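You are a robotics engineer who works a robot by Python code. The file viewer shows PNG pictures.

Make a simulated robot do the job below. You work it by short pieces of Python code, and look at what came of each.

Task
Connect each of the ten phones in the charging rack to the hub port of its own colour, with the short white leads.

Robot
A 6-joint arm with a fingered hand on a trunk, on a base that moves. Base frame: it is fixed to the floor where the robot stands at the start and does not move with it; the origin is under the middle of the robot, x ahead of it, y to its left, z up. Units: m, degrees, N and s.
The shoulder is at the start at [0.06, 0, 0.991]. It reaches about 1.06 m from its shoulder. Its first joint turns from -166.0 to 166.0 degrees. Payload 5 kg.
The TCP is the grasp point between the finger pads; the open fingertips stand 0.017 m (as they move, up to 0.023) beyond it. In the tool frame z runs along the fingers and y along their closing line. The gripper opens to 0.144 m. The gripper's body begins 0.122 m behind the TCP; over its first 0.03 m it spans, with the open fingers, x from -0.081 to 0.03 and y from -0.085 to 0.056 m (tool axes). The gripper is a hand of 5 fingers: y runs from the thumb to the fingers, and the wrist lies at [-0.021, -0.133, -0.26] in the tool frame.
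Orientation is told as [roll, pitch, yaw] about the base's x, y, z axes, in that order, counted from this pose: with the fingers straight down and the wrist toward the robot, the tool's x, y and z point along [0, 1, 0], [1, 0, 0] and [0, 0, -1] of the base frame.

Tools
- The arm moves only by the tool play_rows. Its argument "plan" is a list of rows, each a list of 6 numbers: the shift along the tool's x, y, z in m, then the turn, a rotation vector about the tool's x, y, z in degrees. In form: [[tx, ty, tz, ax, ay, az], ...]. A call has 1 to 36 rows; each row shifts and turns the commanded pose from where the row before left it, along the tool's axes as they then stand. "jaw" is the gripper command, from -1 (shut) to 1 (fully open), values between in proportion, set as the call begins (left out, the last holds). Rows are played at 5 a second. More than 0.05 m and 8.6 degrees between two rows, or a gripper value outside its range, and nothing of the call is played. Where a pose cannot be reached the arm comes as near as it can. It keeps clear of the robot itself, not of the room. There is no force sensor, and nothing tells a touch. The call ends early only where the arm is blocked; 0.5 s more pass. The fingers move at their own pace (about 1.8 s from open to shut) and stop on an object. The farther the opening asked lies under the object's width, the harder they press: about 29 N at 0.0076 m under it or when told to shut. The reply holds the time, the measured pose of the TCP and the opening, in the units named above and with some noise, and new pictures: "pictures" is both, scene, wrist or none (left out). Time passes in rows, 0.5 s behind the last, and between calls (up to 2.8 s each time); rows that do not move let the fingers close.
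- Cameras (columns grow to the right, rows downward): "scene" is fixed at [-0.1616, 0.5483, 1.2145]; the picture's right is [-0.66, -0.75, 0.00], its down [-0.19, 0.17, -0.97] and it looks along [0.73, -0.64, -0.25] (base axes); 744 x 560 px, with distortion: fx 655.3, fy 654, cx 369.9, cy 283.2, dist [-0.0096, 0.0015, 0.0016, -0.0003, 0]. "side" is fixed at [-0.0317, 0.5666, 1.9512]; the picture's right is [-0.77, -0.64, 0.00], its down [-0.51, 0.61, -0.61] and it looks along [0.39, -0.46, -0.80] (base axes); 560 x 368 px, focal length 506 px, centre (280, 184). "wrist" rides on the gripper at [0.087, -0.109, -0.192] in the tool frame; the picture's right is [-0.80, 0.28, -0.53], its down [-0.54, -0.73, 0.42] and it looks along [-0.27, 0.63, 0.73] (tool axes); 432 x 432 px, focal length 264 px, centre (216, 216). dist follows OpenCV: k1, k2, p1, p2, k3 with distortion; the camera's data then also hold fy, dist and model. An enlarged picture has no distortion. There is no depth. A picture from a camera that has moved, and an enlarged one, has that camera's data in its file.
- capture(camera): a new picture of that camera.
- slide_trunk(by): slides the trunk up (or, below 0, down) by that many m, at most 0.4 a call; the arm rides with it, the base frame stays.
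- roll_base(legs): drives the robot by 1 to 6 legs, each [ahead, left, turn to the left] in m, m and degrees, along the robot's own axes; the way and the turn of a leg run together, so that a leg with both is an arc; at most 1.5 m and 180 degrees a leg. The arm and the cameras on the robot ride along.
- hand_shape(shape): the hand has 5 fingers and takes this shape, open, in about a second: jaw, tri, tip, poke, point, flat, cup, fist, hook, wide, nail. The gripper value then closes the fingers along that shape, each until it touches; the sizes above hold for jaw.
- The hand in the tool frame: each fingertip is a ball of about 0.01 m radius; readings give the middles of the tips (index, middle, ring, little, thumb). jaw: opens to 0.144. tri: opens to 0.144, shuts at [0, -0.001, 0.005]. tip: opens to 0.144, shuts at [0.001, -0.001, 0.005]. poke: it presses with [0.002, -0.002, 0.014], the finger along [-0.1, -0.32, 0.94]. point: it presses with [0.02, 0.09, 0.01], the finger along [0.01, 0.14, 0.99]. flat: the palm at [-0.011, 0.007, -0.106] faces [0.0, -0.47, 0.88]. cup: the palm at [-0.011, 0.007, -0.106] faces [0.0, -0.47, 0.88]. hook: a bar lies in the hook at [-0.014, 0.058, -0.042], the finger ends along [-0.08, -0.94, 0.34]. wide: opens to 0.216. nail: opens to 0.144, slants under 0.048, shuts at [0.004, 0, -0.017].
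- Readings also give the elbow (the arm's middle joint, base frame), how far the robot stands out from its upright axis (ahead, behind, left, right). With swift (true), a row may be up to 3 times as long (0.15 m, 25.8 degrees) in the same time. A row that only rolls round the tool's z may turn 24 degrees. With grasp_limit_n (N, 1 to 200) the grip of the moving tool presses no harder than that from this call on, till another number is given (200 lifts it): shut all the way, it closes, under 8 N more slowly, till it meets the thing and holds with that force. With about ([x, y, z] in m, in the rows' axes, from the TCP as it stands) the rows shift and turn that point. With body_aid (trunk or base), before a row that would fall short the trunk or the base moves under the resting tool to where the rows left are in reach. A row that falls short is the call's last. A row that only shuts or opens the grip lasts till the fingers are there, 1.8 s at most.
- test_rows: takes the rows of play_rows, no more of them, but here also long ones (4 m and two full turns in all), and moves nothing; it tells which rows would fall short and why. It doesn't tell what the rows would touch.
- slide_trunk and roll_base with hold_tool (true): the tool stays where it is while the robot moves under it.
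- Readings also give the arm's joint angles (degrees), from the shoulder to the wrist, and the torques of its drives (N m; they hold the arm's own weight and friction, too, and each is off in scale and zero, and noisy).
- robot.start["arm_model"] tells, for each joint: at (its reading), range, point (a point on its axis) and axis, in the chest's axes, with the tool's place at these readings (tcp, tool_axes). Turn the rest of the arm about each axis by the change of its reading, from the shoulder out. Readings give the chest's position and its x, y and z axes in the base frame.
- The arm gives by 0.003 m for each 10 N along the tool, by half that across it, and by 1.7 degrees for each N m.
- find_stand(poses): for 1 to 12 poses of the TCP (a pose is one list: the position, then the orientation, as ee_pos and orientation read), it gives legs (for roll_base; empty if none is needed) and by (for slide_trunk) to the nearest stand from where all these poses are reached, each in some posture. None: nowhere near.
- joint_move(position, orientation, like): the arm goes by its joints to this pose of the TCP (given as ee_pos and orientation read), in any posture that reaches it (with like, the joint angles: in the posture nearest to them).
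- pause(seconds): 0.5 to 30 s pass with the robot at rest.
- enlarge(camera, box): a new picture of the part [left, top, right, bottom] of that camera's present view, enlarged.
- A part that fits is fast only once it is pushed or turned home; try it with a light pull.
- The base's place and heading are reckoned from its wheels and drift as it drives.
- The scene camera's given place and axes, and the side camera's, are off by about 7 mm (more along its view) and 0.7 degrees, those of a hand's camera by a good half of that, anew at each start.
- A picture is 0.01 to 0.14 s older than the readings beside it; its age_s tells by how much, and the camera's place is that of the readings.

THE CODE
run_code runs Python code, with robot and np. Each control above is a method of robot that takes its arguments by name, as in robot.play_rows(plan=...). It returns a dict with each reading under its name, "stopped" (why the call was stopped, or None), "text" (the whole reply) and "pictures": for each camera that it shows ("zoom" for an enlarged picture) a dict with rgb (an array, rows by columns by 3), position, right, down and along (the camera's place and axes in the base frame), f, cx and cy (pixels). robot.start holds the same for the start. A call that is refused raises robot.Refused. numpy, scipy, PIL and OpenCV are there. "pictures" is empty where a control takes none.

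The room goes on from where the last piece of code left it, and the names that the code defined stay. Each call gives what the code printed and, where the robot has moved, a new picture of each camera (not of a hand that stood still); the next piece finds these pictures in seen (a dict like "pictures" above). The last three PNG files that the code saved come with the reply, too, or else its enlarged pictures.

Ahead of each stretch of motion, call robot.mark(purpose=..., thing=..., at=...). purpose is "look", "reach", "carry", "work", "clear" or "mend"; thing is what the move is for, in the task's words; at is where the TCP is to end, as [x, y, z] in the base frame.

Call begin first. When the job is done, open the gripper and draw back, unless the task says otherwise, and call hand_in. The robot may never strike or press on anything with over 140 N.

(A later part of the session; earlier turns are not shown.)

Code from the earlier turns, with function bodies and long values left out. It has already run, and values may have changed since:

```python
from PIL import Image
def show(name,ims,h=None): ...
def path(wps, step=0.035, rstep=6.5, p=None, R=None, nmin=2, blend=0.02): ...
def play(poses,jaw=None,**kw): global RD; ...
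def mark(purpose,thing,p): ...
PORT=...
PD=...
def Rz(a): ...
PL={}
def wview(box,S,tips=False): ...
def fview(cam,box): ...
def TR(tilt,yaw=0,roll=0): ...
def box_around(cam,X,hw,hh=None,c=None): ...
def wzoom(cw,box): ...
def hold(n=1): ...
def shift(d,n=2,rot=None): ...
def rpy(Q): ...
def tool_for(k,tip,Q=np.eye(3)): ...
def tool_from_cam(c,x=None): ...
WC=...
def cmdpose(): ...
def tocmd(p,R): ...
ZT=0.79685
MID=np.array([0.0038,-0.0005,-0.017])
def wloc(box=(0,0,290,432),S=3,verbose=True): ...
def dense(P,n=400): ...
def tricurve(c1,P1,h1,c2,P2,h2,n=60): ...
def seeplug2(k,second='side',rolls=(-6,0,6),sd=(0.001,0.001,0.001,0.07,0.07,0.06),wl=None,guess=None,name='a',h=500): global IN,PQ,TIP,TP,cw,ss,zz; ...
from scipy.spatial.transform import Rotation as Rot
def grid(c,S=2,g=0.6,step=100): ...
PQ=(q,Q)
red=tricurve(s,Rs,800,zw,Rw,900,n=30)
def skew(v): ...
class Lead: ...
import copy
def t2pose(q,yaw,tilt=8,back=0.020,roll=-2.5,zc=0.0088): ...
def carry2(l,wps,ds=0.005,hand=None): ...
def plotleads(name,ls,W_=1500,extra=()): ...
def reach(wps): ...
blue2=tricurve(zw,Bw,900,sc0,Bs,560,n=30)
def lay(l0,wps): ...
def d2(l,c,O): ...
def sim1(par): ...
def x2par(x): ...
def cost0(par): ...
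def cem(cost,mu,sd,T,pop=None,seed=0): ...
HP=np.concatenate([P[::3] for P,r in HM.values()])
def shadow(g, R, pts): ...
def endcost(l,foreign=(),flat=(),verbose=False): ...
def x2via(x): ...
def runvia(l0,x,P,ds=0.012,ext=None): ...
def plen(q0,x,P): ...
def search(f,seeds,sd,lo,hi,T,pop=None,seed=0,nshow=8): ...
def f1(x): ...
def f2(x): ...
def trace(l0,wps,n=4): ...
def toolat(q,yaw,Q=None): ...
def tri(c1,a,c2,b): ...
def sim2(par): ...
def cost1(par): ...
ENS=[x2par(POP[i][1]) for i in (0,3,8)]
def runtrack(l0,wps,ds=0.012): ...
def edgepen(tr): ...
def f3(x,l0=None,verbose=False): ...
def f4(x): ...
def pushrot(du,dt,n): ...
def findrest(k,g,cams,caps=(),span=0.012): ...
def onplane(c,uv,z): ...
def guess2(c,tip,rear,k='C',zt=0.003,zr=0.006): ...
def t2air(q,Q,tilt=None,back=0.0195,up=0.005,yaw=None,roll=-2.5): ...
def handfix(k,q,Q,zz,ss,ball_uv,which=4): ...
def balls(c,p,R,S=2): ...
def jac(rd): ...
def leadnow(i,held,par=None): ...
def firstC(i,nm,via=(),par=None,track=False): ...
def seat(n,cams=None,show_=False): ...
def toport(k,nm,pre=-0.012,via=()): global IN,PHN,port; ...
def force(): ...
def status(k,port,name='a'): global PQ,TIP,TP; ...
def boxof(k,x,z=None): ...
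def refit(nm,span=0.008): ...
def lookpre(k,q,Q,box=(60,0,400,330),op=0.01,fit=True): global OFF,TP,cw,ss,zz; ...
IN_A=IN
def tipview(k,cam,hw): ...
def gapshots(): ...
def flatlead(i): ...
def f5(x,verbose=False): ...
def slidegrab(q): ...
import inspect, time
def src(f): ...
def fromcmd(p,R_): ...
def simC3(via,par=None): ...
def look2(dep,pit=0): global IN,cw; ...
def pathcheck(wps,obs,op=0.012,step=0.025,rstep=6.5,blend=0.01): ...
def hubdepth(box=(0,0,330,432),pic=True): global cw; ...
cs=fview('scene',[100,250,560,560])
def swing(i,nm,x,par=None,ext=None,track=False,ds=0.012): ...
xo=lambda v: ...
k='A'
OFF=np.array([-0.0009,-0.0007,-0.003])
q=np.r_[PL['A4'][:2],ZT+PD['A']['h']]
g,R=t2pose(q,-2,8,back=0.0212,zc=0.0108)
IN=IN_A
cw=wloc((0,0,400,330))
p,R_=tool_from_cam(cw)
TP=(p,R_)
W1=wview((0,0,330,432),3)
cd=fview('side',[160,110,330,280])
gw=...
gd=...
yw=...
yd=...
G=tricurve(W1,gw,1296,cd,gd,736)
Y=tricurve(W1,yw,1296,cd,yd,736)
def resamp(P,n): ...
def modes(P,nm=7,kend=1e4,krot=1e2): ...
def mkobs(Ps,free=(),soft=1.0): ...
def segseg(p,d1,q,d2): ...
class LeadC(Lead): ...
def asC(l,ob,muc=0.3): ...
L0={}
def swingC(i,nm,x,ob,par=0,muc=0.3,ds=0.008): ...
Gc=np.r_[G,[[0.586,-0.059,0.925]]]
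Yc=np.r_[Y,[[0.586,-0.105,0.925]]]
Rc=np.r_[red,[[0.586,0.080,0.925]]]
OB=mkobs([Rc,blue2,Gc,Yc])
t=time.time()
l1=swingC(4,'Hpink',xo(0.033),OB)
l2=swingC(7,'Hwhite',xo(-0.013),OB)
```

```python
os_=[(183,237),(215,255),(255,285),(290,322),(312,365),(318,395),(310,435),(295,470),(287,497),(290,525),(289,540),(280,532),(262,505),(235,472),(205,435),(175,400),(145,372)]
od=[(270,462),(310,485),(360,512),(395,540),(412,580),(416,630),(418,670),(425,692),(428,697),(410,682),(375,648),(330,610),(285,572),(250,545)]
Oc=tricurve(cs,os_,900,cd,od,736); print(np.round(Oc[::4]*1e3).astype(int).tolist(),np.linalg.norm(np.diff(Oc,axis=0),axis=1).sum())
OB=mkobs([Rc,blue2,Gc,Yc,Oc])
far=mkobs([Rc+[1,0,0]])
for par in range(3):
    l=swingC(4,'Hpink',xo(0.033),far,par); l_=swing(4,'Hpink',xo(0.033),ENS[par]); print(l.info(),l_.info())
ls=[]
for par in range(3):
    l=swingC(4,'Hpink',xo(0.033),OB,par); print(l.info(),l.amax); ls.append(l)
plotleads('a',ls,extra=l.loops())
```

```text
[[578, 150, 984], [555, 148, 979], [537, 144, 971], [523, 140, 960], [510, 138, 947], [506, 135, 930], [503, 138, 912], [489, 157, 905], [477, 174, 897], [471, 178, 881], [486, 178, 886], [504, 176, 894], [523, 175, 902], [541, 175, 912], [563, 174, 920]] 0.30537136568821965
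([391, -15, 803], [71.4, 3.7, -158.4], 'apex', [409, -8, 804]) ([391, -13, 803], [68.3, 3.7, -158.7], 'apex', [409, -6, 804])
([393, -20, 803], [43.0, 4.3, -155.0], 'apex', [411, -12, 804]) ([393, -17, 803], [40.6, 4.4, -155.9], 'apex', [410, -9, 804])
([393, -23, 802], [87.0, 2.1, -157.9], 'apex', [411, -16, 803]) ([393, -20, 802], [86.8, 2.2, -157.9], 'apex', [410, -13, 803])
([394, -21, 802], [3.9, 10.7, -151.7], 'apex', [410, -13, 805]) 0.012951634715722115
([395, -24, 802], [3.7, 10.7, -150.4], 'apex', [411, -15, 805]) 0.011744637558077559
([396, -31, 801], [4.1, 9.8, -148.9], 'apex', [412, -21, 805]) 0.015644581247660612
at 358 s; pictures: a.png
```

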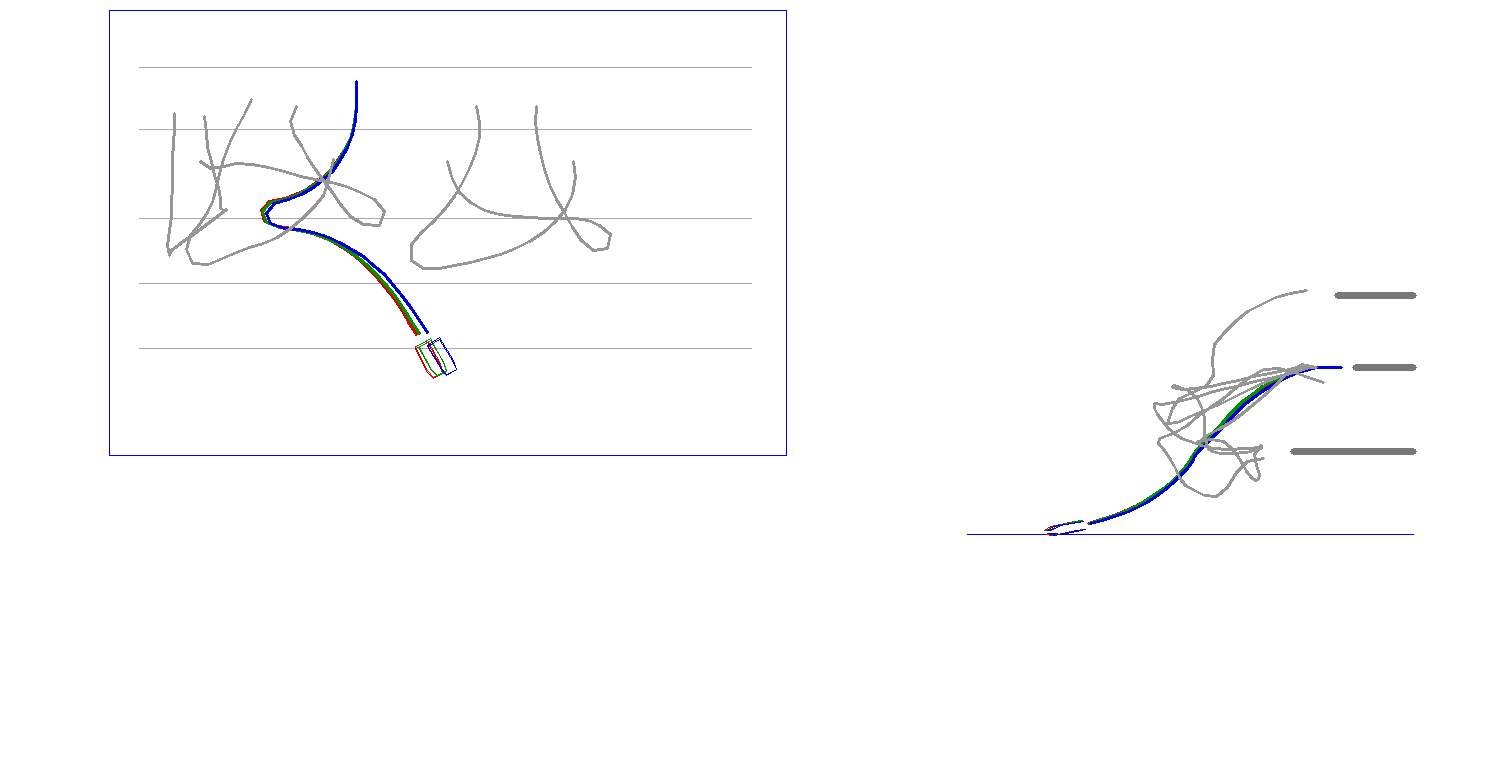

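```python
def graspof(l):
    ax=l.fQ[:,0]; yaw=np.degrees(np.arctan2(ax[1],ax[0])); yaw=yaw+360 if yaw<-110 else yaw
    pitch=np.degrees(np.arcsin(-ax[2])); roll=(rpy(l.fQ)[0]+90)%180-90
    R=TR(np.clip(10-pitch,-25,15),np.clip(yaw,-90,215),-2.5); c=l.fq-ax*0.021+[0,0,0.0065]; c[2]=max(c[2],ZT+0.0105)
    return c-R@MID,R,yaw,pitch,roll
def endcost2(l,foreign=(),flat=(),verbose=False):
    g,R,yaw,pitch,roll=graspof(l); c={}
    c['roll']=(roll/15)**2; c['pitch']=(max(abs(pitch)-10,0)/8)**2; c['yaw']=(max(-85-yaw,yaw-208,0)/7)**2+(abs(yaw)/150)**2
    m=min(l.fq[0]-.335,0.205-l.fq[1],l.fq[1]+.28,g[0]-.335,0.21-g[1],g[1]+.28); c['edge']=(min(m,0)/.008)**2
    own=dense(l.xs[:-3],60); own=own[own[:,2]>ZT+0.007]; c['own']=(max(shadow(g,R,own).max()+0.006,0)/.008)**2 if len(own) else 0
    c['for']=sum((max(shadow(g,R,P).max(),0)/.015)**2 for P in foreign)
    c['flat']=sum((max(0.022-np.linalg.norm(P[:,None,:2]-np.array([g[:2]+R[:2,1]*.012,g[:2]-R[:2,1]*.012,g[:2]-R[:2,1]*.04,l.fq[:2]])[None],axis=2).min(),0)/.005)**2 for P in flat)
    c['rack']=(max((g+HP@R.T)[:,0].max()+0.015-0.54,(g+R@WC['p'])[0]+0.03-0.6,0)/.008)**2
    if verbose: print(l.info(),{k:round(float(v),1) for k,v in c.items()})
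    return sum(c.values())
def f4(x,verbose=False,par=None):
    try: l=swingC(4,'Hpink',x,OB,np.random.randint(3) if par is None else par,ds=0.01)
    except np.linalg.LinAlgError: return 1e3
    c=endcost2(l,l.loops(),(),verbose)+edgepen(np.array(l.tr))+(l.amax/0.025)**2+plen(L0[4,0].q,x,PORT['Hpink'])/0.12+(max(0.03-l.fq[1],0)/0.04)**2
    c+=(max(22-max(x[3],x[7]),0)/5)**2
    return (c,l) if verbose else c
lo=np.array([0.30,-0.10,0.86,-30,0.38,-0.08,0.935,-30]); hi=np.array([0.45,0.22,1.09,80,0.54,0.20,1.09,70])
seeds=[[0.34,0.053,1.045,32,0.482,0.12,1.03,22],[0.34,0.12,1.045,32,0.48,0.12,1.03,22],[0.35,0.15,1.03,32,0.48,0.06,1.0,0],[0.36,0.06,1.05,24,0.48,0.03,1.0,0],[0.38,0.12,0.9,45,0.5,0.08,0.95,22]]
pop4=search(f4,seeds,np.array([.025,.04,.03,15,.03,.04,.03,15]),lo,hi,230)
```

```text
331
6.8 [([349, 121, 1048], 22), ([488, 95, 1011], -4)]
6.9 [([344, 95, 1061], 21), ([472, 67, 1022], -9)]
7.0 [([339, 106, 1056], 23), ([468, 83, 1019], -11)]
7.0 [([346, 119, 1043], 21), ([485, 93, 1026], -5)]
7.0 [([351, 116, 1058], 26), ([476, 100, 1026], -10)]
7.1 [([338, 134, 1071], 41), ([457, 118, 1007], 10)]
7.1 [([336, 107, 1045], 25), ([471, 87, 1025], -6)]
7.1 [([333, 105, 1047], 22), ([480, 89, 1018], -10)]
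at 358 s; pictures: none, as the robot has not moved
```

```python
ls=[]
for c_,x in pop4[:3]:
    for par in range(3):
        c,l=f4(x,True,par); ls.append(l)
    print(round(plen(L0[4,0].q,x,PORT['Hpink']),3),l.amax)
plotleads('a',ls[:6],extra=ls[0].loops()+[np.array(ls[0].tr)[:,-4:].mean(1)])
for c_,x in pop4[8:60:5]: print(round(c_,1),[(np.round(v[0]*1e3).astype(int).tolist(),round(v[1])) for v in x2via(x)])
```

```text
([373, 29, 801], [3.9, 8.7, -173.7], 'apex', [392, 31, 804]) {'roll': 0.1, 'pitch': 0.0, 'yaw': 1.5, 'edge': 0.0, 'own': 0.0, 'for': 0.0, 'flat': 0.0, 'rack': 0.0}
([374, 34, 801], [3.5, 9.1, -174.6], 'apex', [392, 35, 804]) {'roll': 0.1, 'pitch': 0.0, 'yaw': 1.5, 'edge': 0.0, 'own': 0.0, 'for': 0.0, 'flat': 0.0, 'rack': 0.0}
([372, 19, 801], [4.2, 7.9, -170.8], 'apex', [391, 22, 804]) {'roll': 0.1, 'pitch': 0.0, 'yaw': 1.6, 'edge': 0.0, 'own': 0.0, 'for': 0.0, 'flat': 0.0, 'rack': 0.0}
0.594 0.019382688601533
([365, 26, 801], [4.3, 8.0, -174.2], 'apex', [384, 28, 804]) {'roll': 0.1, 'pitch': 0.0, 'yaw': 1.5, 'edge': 0.0, 'own': 0.0, 'for': 0.0, 'flat': 0.0, 'rack': 0.0}
([364, 34, 801], [3.7, 8.9, -176.3], 'apex', [383, 35, 804]) {'roll': 0.1, 'pitch': 0.0, 'yaw': 1.5, 'edge': 0.0, 'own': 0.0, 'for': 0.0, 'flat': 0.0, 'rack': 0.0}
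([366, 21, 802], [14.5, 6.5, -172.8], 'apex', [384, 23, 804]) {'roll': 0.9, 'pitch': 0.0, 'yaw': 1.6, 'edge': 0.0, 'own': 0.0, 'for': 0.0, 'flat': 0.0, 'rack': 0.0}
0.597 0.024471032976658258
([362, 25, 801], [4.2, 8.4, -174.0], 'apex', [381, 27, 804]) {'roll': 0.1, 'pitch': 0.0, 'yaw': 1.5, 'edge': 0.0, 'own': 0.0, 'for': 0.0, 'flat': 0.0, 'rack': 0.0}
([360, 29, 801], [3.8, 9.1, -174.9], 'apex', [379, 31, 804]) {'roll': 0.1, 'pitch': 0.0, 'yaw': 1.5, 'edge': 0.0, 'own': 0.0, 'for': 0.0, 'flat': 0.0, 'rack': 0.0}
([363, 19, 802], [16.7, 6.7, -172.6], 'apex', [382, 21, 804]) {'roll': 1.2, 'pitch': 0.0, 'yaw': 1.6, 'edge': 0.0, 'own': 0.0, 'for': 0.0, 'flat': 0.0, 'rack': 0.0}
0.605 0.023469455255196614
7.1 [([328, 157, 1054], 27), ([488, 114, 996], 20)]
7.1 [([325, 147, 1056], 32), ([494, 121, 995], 18)]
7.1 [([338, 102, 1064], 22), ([463, 89, 1015], -8)]
7.2 [([336, 140, 1070], 43), ([451, 113, 1016], 6)]
7.2 [([331, 163, 1049], 24), ([494, 115, 999], 19)]
7.3 [([320, 138, 1060], 33), ([474, 127, 981], 15)]
7.3 [([336, 160, 1067], 48), ([455, 144, 999], 20)]
7.3 [([336, 115, 1039], 20), ([469, 86, 1020], -6)]
7.4 [([345, 159, 1068], 41), ([466, 118, 1010], 16)]
7.4 [([341, 141, 1068], 52), ([444, 110, 1030], 18)]
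7.5 [([337, 116, 1037], 28), ([476, 80, 1007], -9)]
at 358 s; pictures: a.png
```

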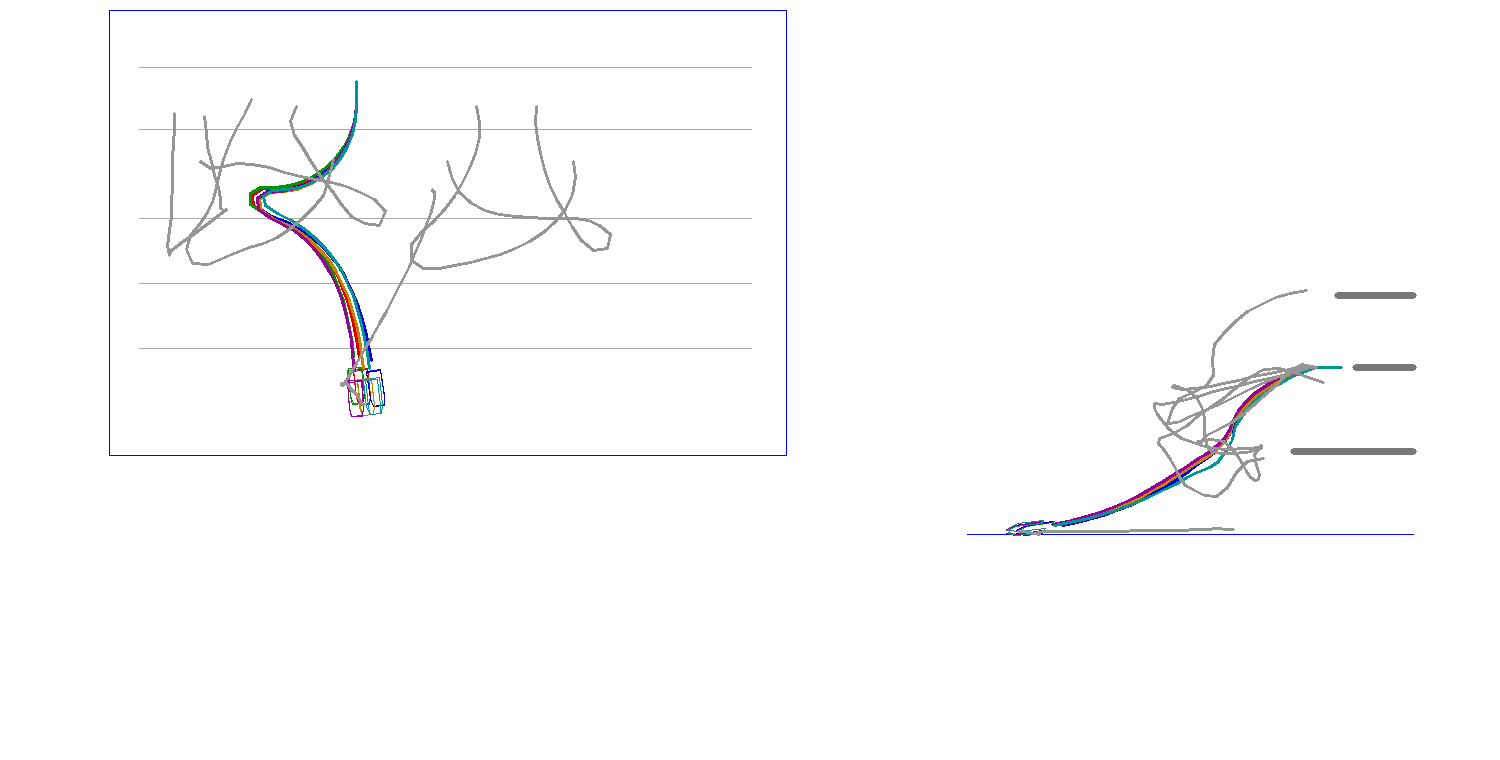

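```python
x4=np.array([0.349,0.118,1.048,24,0.486,0.092,1.012,-2]); c,l4=f4(x4,True,0)
lp=l4.loops(); OB7=mkobs([lp[0],lp[1],lp[2],lp[3],np.r_[l4.xs,[l4.fq+l4.fQ[:,0]*0.015]]],free=(4,))
def f7(x,verbose=False,par=None):
    try: l=swingC(7,'Hwhite',x,OB7,np.random.randint(3) if par is None else par,ds=0.01)
    except np.linalg.LinAlgError: return 1e3
    lp=l.loops(); c=endcost2(l,lp,[lp[4][-10:],flatlead(8)],verbose)+edgepen(np.array(l.tr))+(l.amax/0.025)**2+plen(L0[7,0].q,x,PORT['Hwhite'])/0.12+(np.linalg.norm(lp[4][-1]-OB7['X'][-1])/0.008)**2
    c+=(max(22-max(x[3],x[7]),0)/5)**2
    return (c,l) if verbose else c
swingC(7,'Hwhite',xo(-0.013),OB7)
seeds=[[0.349,0.06,1.048,24,0.486,0.046,1.012,-2],[0.34,0.0,1.045,32,0.48,0.05,1.03,22],[0.35,-0.02,1.05,24,0.48,0.02,1.0,0],[0.36,-0.08,1.05,24,0.48,-0.03,1.0,0]]
lo=np.array([0.30,-0.20,0.86,-30,0.38,-0.15,0.935,-30])
pop7=search(f7,seeds,np.array([.025,.04,.03,15,.03,.04,.03,15]),lo,hi,200)
ls=[]
for c_,x in pop7[:2]:
    for par in range(3):
        c,l=f7(x,True,par); ls.append(l)
plotleads('a',ls[:6],extra=ls[0].loops()+[np.array(ls[0].tr)[:,-4:].mean(1)])
```

```text
([395, 31, 802], [175.1, 11.1, 171.5], 'apex', [414, 28, 805]) {'roll': 0.1, 'pitch': 0.0, 'yaw': 1.3, 'edge': 0.0, 'own': 8.9, 'for': 0.4, 'flat': 0.0, 'rack': 0.0}
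288
8.2 [([346, 48, 1077], 22), ([472, -44, 1016], 5)]
8.2 [([340, 60, 1071], 24), ([467, -27, 1012], 3)]
8.2 [([339, 100, 1053], 23), ([499, -27, 1013], 1)]
8.2 [([335, 73, 1063], 27), ([460, -33, 1003], 3)]
8.3 [([343, 69, 1065], 27), ([461, -39, 1009], 4)]
8.3 [([339, 76, 1066], 33), ([466, -53, 1006], 2)]
8.3 [([327, 86, 1059], 27), ([488, -23, 1006], -5)]
8.3 [([344, 83, 1068], 26), ([487, -36, 1007], 9)]
([354, -17, 801], [-178.7, 5.8, 174.4], 'apex', [373, -18, 803]) {'roll': 0.0, 'pitch': 0.0, 'yaw': 1.4, 'edge': 0.0, 'own': 1.0, 'for': 0.0, 'flat': 0.0, 'rack': 0.0}
([355, -12, 801], [-178.2, 7.7, 173.4], 'apex', [374, -14, 804]) {'roll': 0.0, 'pitch': 0.0, 'yaw': 1.3, 'edge': 0.0, 'own': 1.1, 'for': 0.0, 'flat': 0.0, 'rack': 0.0}
([356, -17, 801], [178.9, 4.8, 172.2], 'apex', [375, -20, 802]) {'roll': 0.0, 'pitch': 0.0, 'yaw': 1.3, 'edge': 0.0, 'own': 0.8, 'for': 0.1, 'flat': 0.0, 'rack': 0.0}
([355, -13, 801], [-179.0, 6.4, 173.1], 'apex', [373, -15, 803]) {'roll': 0.0, 'pitch': 0.0, 'yaw': 1.3, 'edge': 0.0, 'own': 1.0, 'for': 0.0, 'flat': 0.0, 'rack': 0.0}
([356, -9, 801], [-178.4, 8.1, 172.3], 'apex', [374, -11, 804]) {'roll': 0.0, 'pitch': 0.0, 'yaw': 1.3, 'edge': 0.0, 'own': 1.0, 'for': 0.0, 'flat': 0.0, 'rack': 0.0}
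([356, -14, 801], [179.9, 5.0, 172.4], 'apex', [375, -17, 802]) {'roll': 0.0, 'pitch': 0.0, 'yaw': 1.3, 'edge': 0.0, 'own': 0.9, 'for': 0.1, 'flat': 0.0, 'rack': 0.0}
at 358 s; pictures: a.png
```

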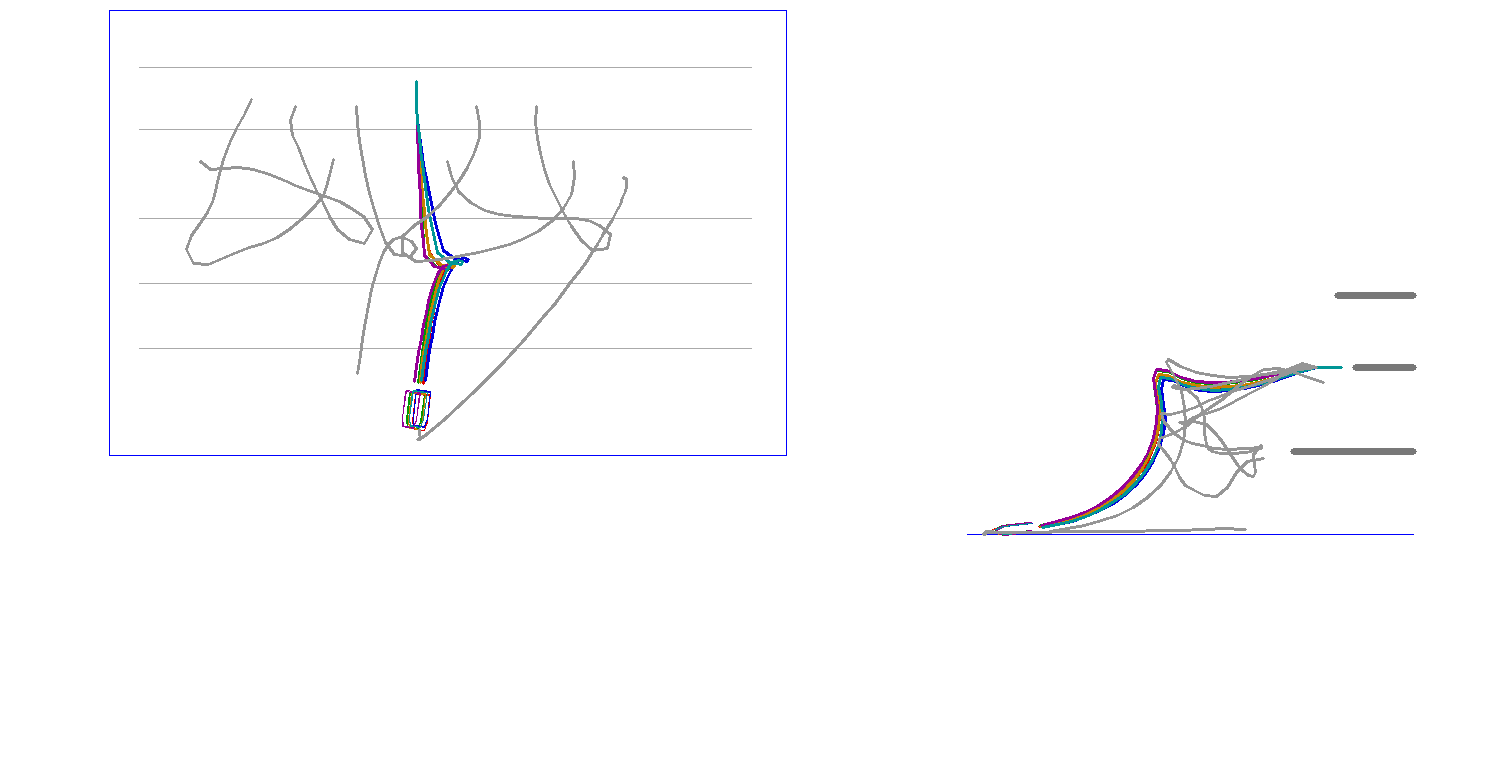

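```python
def robust(f,xs,n=6,seed=1):
    rs=np.random.RandomState(seed); out=[]
    for x in xs:
        cs_=[];md=[]
        for j in range(n):
            xx=x+np.tile([.006,.008,.006,4],len(x)//4)*rs.randn(len(x)); 
            import io,contextlib
            with contextlib.redirect_stdout(io.StringIO()): r=f(xx,True,j%3)
            if np.isscalar(r): cs_.append(50); md.append('x'); continue
            c,l=r; cs_.append(c); md.append('%d,%d,r%d,y%d'%(l.fq[0]*1e3,l.fq[1]*1e3,rpy(l.fQ)[0],graspof(l)[2]))
        out.append((np.mean(cs_),max(cs_),x,md))
    out.sort(key=lambda r:r[0])
    for a,b,x,md in out[:8]: print(round(a,1),round(b,1),[(np.round(v[0]*1e3).astype(int).tolist(),round(v[1])) for v in x2via(x)],' '.join(md))
    return out
cands=[x for c,x in pop4[:70:3]]+[np.array(s_) for s_ in ([0.34,0.13,1.05,28,0.485,0.125,1.01,18],[0.34,0.11,1.05,26,0.48,0.115,1.02,14],[0.335,0.15,1.055,30,0.485,0.13,1.0,22],[0.33,0.13,1.06,26,0.47,0.12,1.02,15])]
rb4=robust(f4,cands,8)
```

```text
7.4 8.3 [([354, 123, 1040], 30), ([498, 103, 1005], -8)] 381,9,r3,y195 390,11,r3,y197 372,9,r4,y192 386,5,r3,y198 377,17,r3,y191 389,-13,r4,y204 376,22,r3,y189 397,-14,r3,y207
7.7 8.8 [([331, 138, 1070], 42), ([456, 124, 1001], 9)] 373,54,r175,y164 370,69,r175,y160 374,70,r177,y157 369,57,r175,y164 370,69,r176,y160 368,56,r178,y161 365,66,r177,y162 370,56,r176,y164
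7.7 8.6 [([335, 150, 1055], 30), ([485, 130, 1000], 22)] 376,51,r175,y165 373,68,r174,y160 370,68,r177,y158 378,68,r169,y159 375,69,r174,y159 378,64,r168,y161 377,47,r175,y166 373,69,r175,y160
7.7 8.6 [([344, 103, 1058], 26), ([467, 98, 1017], -13)] 373,6,r4,y194 355,30,r3,y183 368,11,r5,y190 372,1,r4,y195 367,16,r3,y190 382,-9,r4,y200 370,8,r4,y193 368,14,r3,y191
7.8 8.7 [([321, 131, 1050], 24), ([471, 140, 997], 24)] 365,45,r177,y168 366,52,r177,y166 367,-6,r4,y197 367,54,r176,y165 379,51,r175,y165 374,59,r174,y163 356,28,r4,y184 367,52,r177,y166
8.3 10.5 [([323, 147, 1039], 30), ([473, 150, 981], 14)] 355,25,r4,y185 356,27,r3,y185 356,23,r24,y185 373,-1,r3,y197 362,14,r3,y190 363,7,r4,y192 359,24,r4,y186 385,47,r174,y165
8.5 14.8 [([341, 105, 1050], 25), ([467, 101, 1024], -7)] 367,27,r4,y185 371,11,r3,y192 363,30,r12,y183 363,19,r4,y187 365,39,r3,y181 392,33,r174,y171 363,18,r4,y188 374,3,r3,y196
8.6 12.4 [([334, 100, 1051], 18), ([473, 80, 1023], -13)] 359,20,r4,y187 363,21,r3,y188 361,20,r30,y186 359,23,r4,y186 365,14,r3,y190 370,22,r4,y187 359,21,r4,y186 361,24,r3,y186
at 358 s; pictures: none, as the robot has not moved
```

```python
def tophone(l,nm,via):
    m=copy.deepcopy(l); m.tr=[]; flip=Rot.from_euler('x',180,degrees=True).as_matrix() if m.fQ[2,2]<0 else np.eye(3)
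    P=PORT[nm]-[0.011,0,0]; tq=[]
    for q_,y_ in via+[(P-[0.035,0,0],0),(P,0)]:
        carry2(m,[(q_,Rz(np.radians(y_))@flip)],ds=0.008); tq.append(round(float((m.ph-m.pp)[-3:,0].mean()*m.par['GJ']/m.l*1e3),2))
    print('twist Nmm',tq); return m
ls=[]
for x in ([0.335,0.15,1.055,30,0.485,0.13,1.0,22],[0.354,0.123,1.04,30,0.498,0.103,1.005,-8]):
    c,l=f4(np.array(x),True,0); ls.append(l); y0=graspof(l)[2]
    m=tophone(l,'Ppink',[(l.fq+[0.01,0,0.04],y0-5),((0.41,l.fq[1]+0.03,0.90),y0*0.7),((0.45,0.05,0.97),y0*0.42),((0.50,0.01,0.99),40)]); ls.append(m)
plotleads('a',ls,extra=l.loops())
```

```text
([378, 64, 801], [174.1, 7.9, 160.7], 'apex', [396, 58, 804]) {'roll': 0.2, 'pitch': 0.0, 'yaw': 1.1, 'edge': 0.0, 'own': 0.4, 'for': 0.0, 'flat': 0.0, 'rack': 0.0}
twist Nmm [0.53, 0.75, 0.48, 0.06, 1.01, 1.12]
([385, 6, 802], [3.6, 10.4, -162.4], 'apex', [403, 11, 805]) {'roll': 0.1, 'pitch': 0.0, 'yaw': 1.7, 'edge': 0.0, 'own': 0.0, 'for': 0.0, 'flat': 0.0, 'rack': 0.0}
twist Nmm [-0.28, -0.64, -1.34, -1.71, -1.97, -1.97]
at 358 s; pictures: a.png
```

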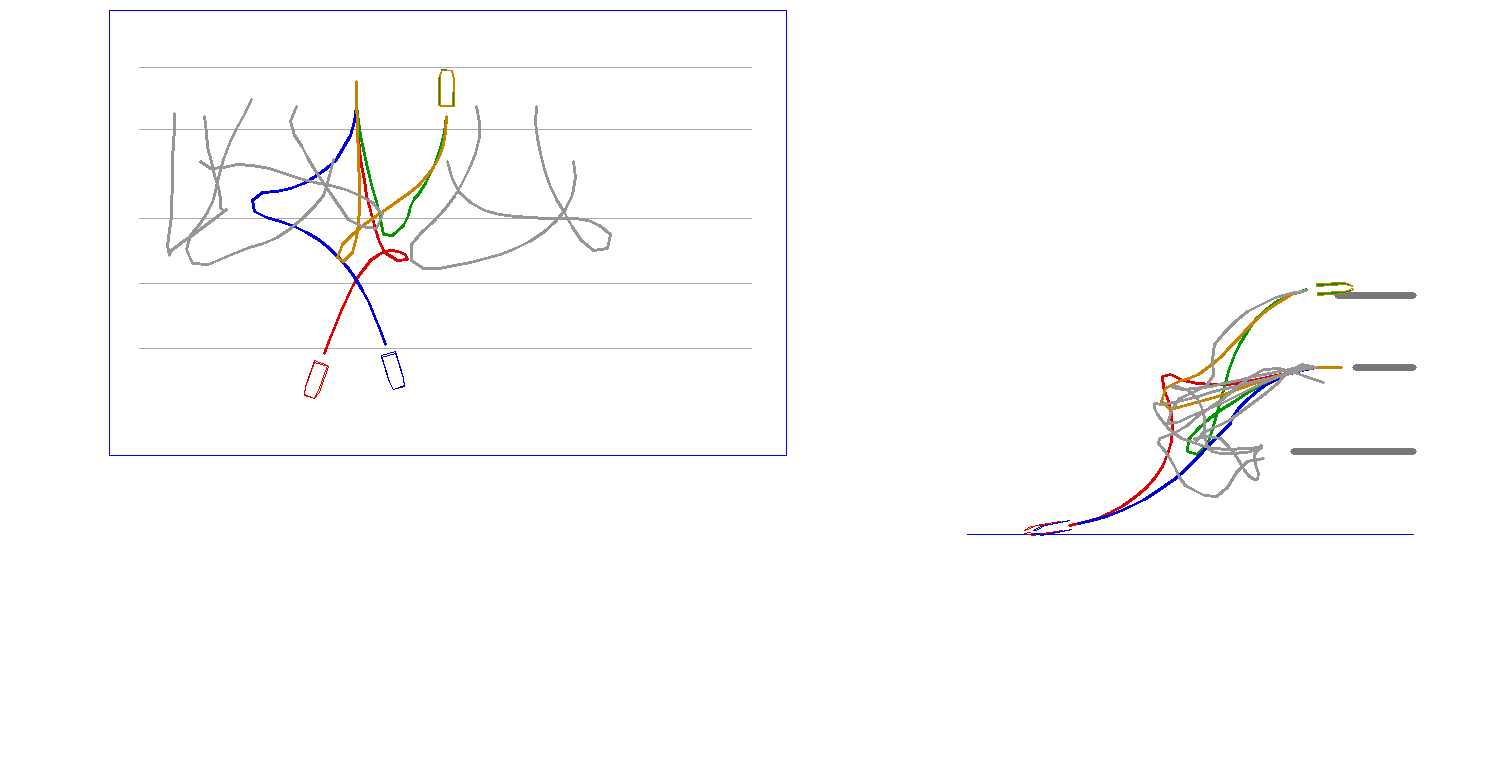

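```python
def f4(x,verbose=False,par=None):
    try: l=swingC(4,'Hpink',x,OB,np.random.randint(3) if par is None else par,muc=np.random.choice([.2,.4,.7]),ds=0.01)
    except np.linalg.LinAlgError: return 1e3
    c=endcost2(l,l.loops(),(),verbose)+edgepen(np.array(l.tr))+(l.amax/0.025)**2+plen(L0[4,0].q,x,PORT['Hpink'])/0.12+(max(0.02-l.fq[1],0)/0.04)**2+4*(l.fQ[2,2]<0)
    return (c,l) if verbose else c
cands=[np.array([0.354+a,0.123+b,1.04+c_,28,0.498+d_,0.103+e,1.005+f_,y]) for a,b,c_,d_,e,f_,y in [(0,0,0,0,0,0,-8),(0,0,0,0,0,0,0),(-.01,0,0,0,0,0,-5),(-.02,0,0,0,0,0,-5),(-.01,-.01,0,-.01,0,0.01,-5),(-.015,0,-.01,-.01,0.01,0,-5),(-.015,.015,-.005,0,0.015,0,0),(-.015,.015,-.005,-.01,0.02,0.01,-5),(-.02,0.0,0,-.02,0.02,0.01,0),(-.02,0.01,0,-.01,0.025,0.0,-10),(-.01,-.02,0.01,-.03,-.005,0.012,-13),(-.025,0.02,-.01,-.015,0.03,-.01,0)]]
rb4=robust(f4,cands,15)
```

```text
7.2 7.7 [([354, 123, 1040], 28), ([498, 103, 1005], -8)] 393,5,r3,y199 369,21,r3,y188 386,-8,r3,y201 386,0,r3,y199 384,0,r3,y199 397,-11,r3,y206 382,17,r3,y192 384,3,r3,y198 385,0,r4,y198 375,18,r4,y190 381,2,r3,y197 377,16,r4,y191 386,2,r3,y199 370,16,r3,y190 385,0,r4,y198
7.3 7.8 [([334, 123, 1040], 28), ([498, 103, 1005], -5)] 374,16,r3,y191 368,22,r3,y188 392,-12,r3,y205 375,21,r3,y189 374,12,r3,y192 366,11,r4,y190 375,14,r3,y192 357,35,r3,y182 383,3,r3,y197 366,23,r4,y187 384,-6,r3,y201 371,18,r4,y189 369,32,r3,y184 370,17,r3,y190 370,30,r4,y184
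7.4 7.7 [([329, 143, 1030], 28), ([483, 133, 995], 0)] 371,13,r3,y192 368,13,r3,y191 373,7,r4,y193 367,17,r3,y190 362,16,r3,y189 373,4,r3,y195 367,34,r3,y184 371,6,r3,y194 378,-4,r3,y199 358,28,r4,y184 368,16,r3,y190 371,5,r4,y194 360,45,r4,y178 358,27,r3,y185 371,7,r3,y193
7.4 9.0 [([334, 133, 1040], 28), ([488, 128, 1005], -10)] 366,24,r3,y187 363,23,r3,y187 361,25,r15,y185 374,10,r3,y193 368,12,r3,y191 374,10,r3,y193 374,15,r3,y192 368,16,r3,y190 364,19,r4,y188 368,28,r3,y186 366,18,r3,y189 362,23,r4,y186 370,13,r3,y192 363,26,r3,y186 362,23,r8,y186
7.4 8.3 [([344, 113, 1040], 28), ([488, 103, 1015], -5)] 389,-4,r3,y201 386,-7,r3,y202 394,-21,r4,y208 379,7,r3,y195 374,5,r3,y195 391,-11,r4,y204 367,22,r4,y187 394,-12,r3,y206 378,-4,r4,y198 389,-9,r3,y203 373,8,r3,y193 377,0,r4,y197 384,0,r3,y199 384,37,r2,y185 382,0,r4,y198
7.5 8.1 [([339, 123, 1030], 28), ([488, 113, 1005], -5)] 378,9,r3,y194 372,11,r3,y193 385,-5,r4,y200 381,10,r3,y195 382,-4,r3,y200 392,-13,r3,y205 374,11,r3,y192 383,5,r3,y197 394,-16,r3,y206 386,5,r3,y198 400,-17,r3,y209 389,-11,r4,y203 388,4,r3,y199 388,-8,r3,y203 384,-4,r3,y200
7.6 8.0 [([344, 103, 1050], 28), ([468, 98, 1017], -13)] 366,16,r4,y189 362,28,r3,y185 371,0,r4,y195 376,4,r3,y195 366,15,r3,y190 371,0,r5,y195 378,-1,r4,y198 377,10,r3,y194 371,1,r4,y194 373,7,r4,y194 364,17,r3,y189 370,7,r4,y192 366,15,r4,y189 384,-9,r3,y202 376,-2,r4,y197
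7.7 12.7 [([334, 123, 1040], 28), ([478, 123, 1015], 0)] 366,19,r3,y188 372,18,r3,y190 359,21,r11,y186 370,15,r3,y191 362,27,r3,y185 372,-3,r4,y196 362,31,r4,y183 379,-1,r3,y198 376,11,r3,y193 368,17,r4,y189 374,39,r176,y170 385,-4,r3,y200 366,27,r3,y186 362,22,r3,y187 361,25,r9,y185
at 358 s; pictures: none, as the robot has not moved
```

```python
x4=np.array([0.334,0.125,1.040,28,0.495,0.108,1.003,-5])
mark('carry','hub plug to the pink hub port',tocmd(*tool_for(k,PORT['Hpink']-[0.015,0,0]))[0])
play(shift([-0.004,0.003,0.02],n=3))
cw=wloc((0,0,400,330)); p,R_=tool_from_cam(cw); TP=(p,R_); qq=p+R_@IN[0]
show('a',[wzoom(cw,box_around('wrist',qq,45)),fview('scene',box_around('scene',qq-[0.02,0,0],34))],560)
```

```text
t 359.3 stop None cmd [441.8   4.9 813.4] open 0.0001 tips [  4.5  12.7 -15.5   1.6  -4.9 -18.4] tq [1.14, -21.78, 0.02, -16.79, -2.42, -0.03, -0.04] chz 0.8706
loc inliers 56 d [ 0.9 -0.7 -2.4]
at 359 s; pictures: scene, wrist, side, a.png
```

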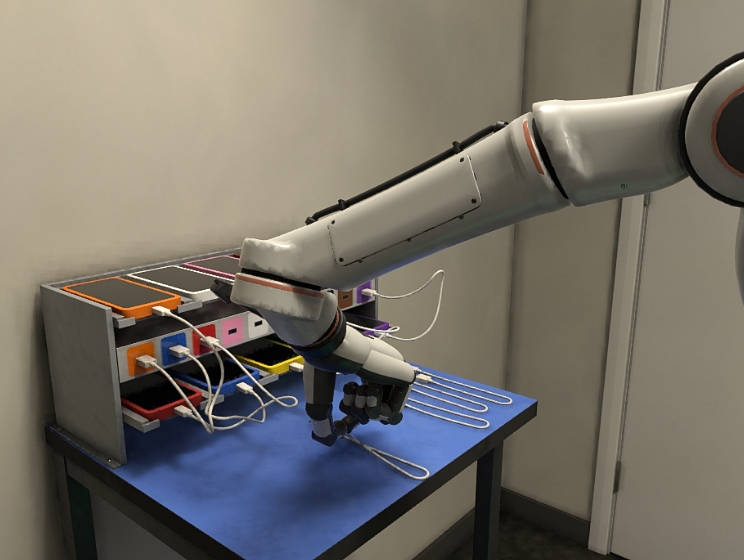

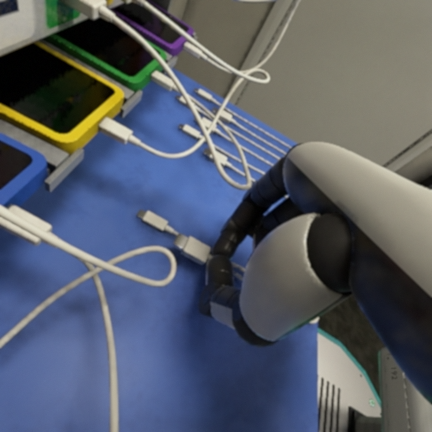

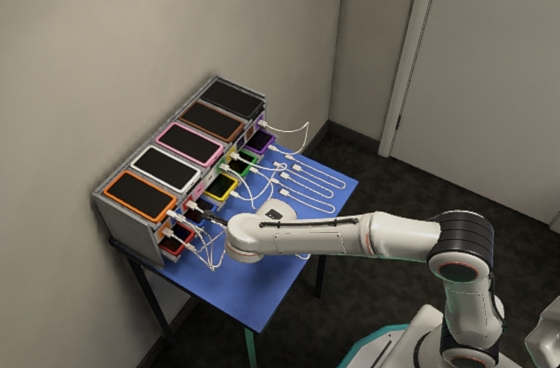

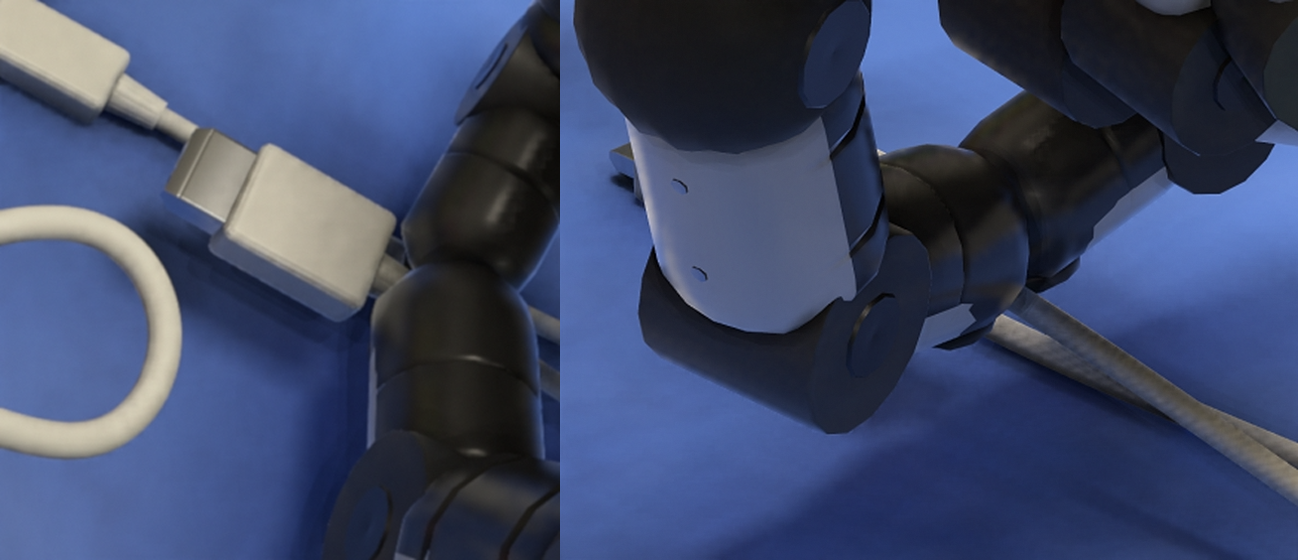

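```python
IN=(IN_A[0]*[1,0,1]+[0,0.0055,0],IN_A[1]); print(IN_A[0])
V=x2via(x4); w1=toolat(*V[0]); w1=(w1[0]-OFF,w1[1]); print(reach([w1]))
play(path([tocmd(*w1)],step=0.03))
seeplug2(k,'scene',wl=wloc((0,0,432,330)),sd=(0.001,0.002,0.0015,0.1,0.12,0.12),rolls=(-12,0,12))
```

```text
[ 0.0245 -0.002  -0.0064]
ok
t 361.8 stop None cmd [ 312.   120.8 1031.9] open 0.0001 tips [  4.5  12.7 -15.5   1.6  -4.9 -18.4] tq [1.81, -10.51, 0.04, -18.07, -2.59, -1.37, -0.03] chz 0.8706
loc inliers 270 d [ 2.6 -0.4  4.3]
   [ 333.43  122.63 1038.02] [-3.4 -7.3 25. ] 39.2 -0.37
   [ 333.55  122.59 1037.97] [-3.1 -7.2 24.8] 38.4 -0.26
   [ 333.51  122.57 1037.96] [-3.7 -7.5 24.9] 37.5 -0.28
  ref [ 333.6   122.49 1038.  ] [-3.5 -6.9 24.7] du 0.0 n [64, 59] med 0.31 sd [0.05 0.03 0.03 0.18 0.24 0.18]
in hand [24.45  7.38 -3.16] [ -2.7 -10.5  -0.5] tip [ 351.4   130.7  1040.39] tool-cmd [-2.61 -1.67 -1.96]
balls in plug frame [-20.8  -6.   10.4] [-24.1  11.4  14. ]
at 365 s; pictures: scene, wrist, side, a.png
```

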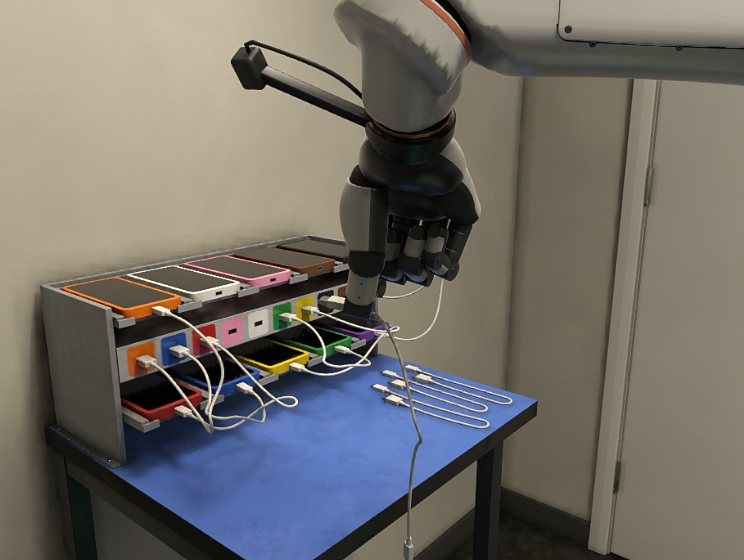

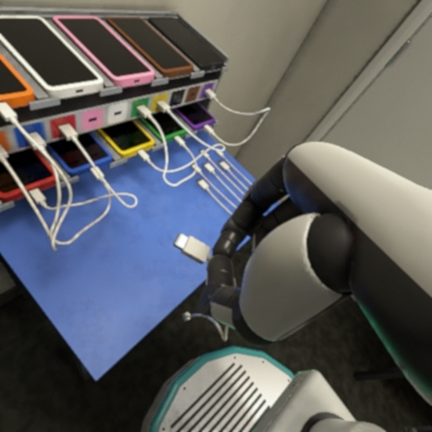

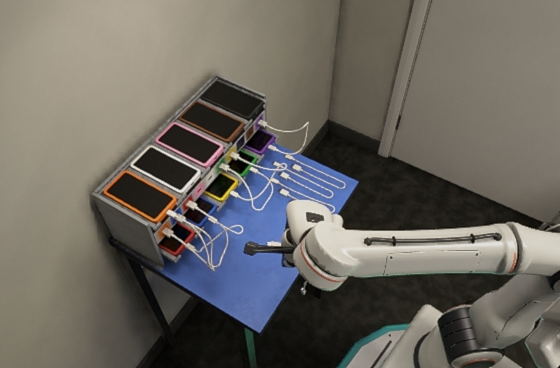

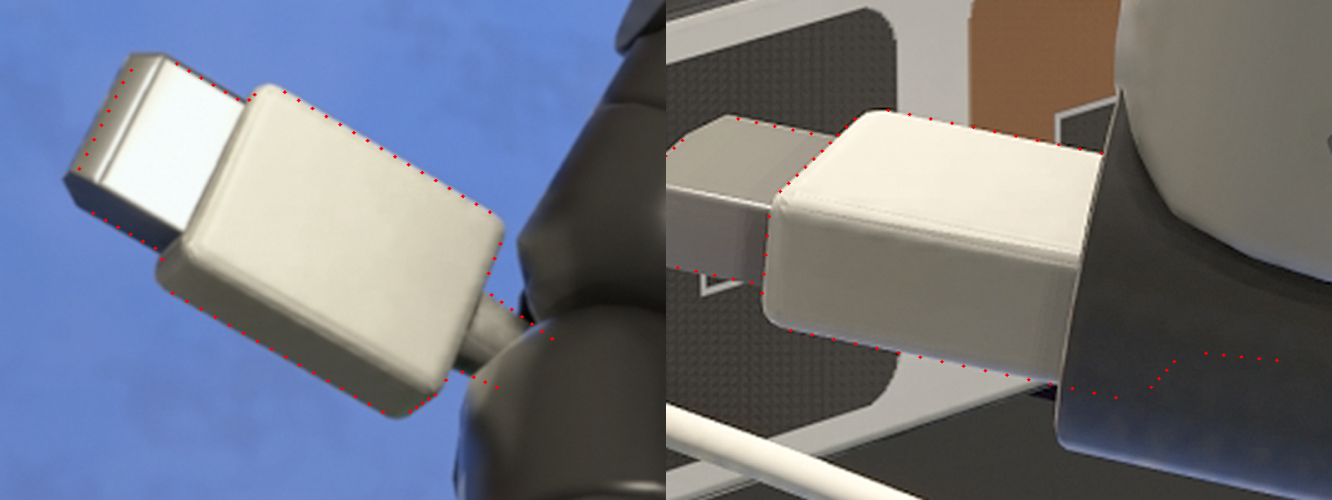

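```python
cs=fview('scene',[260,290,560,560]); cd=fview('side',[270,225,350,305]); zw=wzoom(cw,[160,270,260,370])
Image.fromarray(grid(cs,2,0.8)).save('a.png'); Image.fromarray(grid(cd,2,0.7)).save('b.png'); Image.fromarray(grid(zw,2,0.7)).save('c.png'); print(cs['rgb'].shape,cd['rgb'].shape,zw['rgb'].shape)
l=copy.deepcopy(L0[4,0]).go([(PQ[0],PQ[1])],ds=0.008); print(l.info(),np.round(l.xs[::3]*1e3).astype(int).tolist())
```

```text
(564, 744, 3) (368, 560, 3) (432, 432, 3)
([356, 47, 812], [35.9, 52.5, -22.6], 'apex', [231, 88, 947]) [[316, 115, 1036], [290, 102, 1016], [270, 95, 989], [247, 93, 963], [234, 81, 938], [265, 75, 924], [291, 70, 902], [313, 64, 874], [332, 57, 846]]
at 367 s; pictures: a.png, b.png, c.png
```

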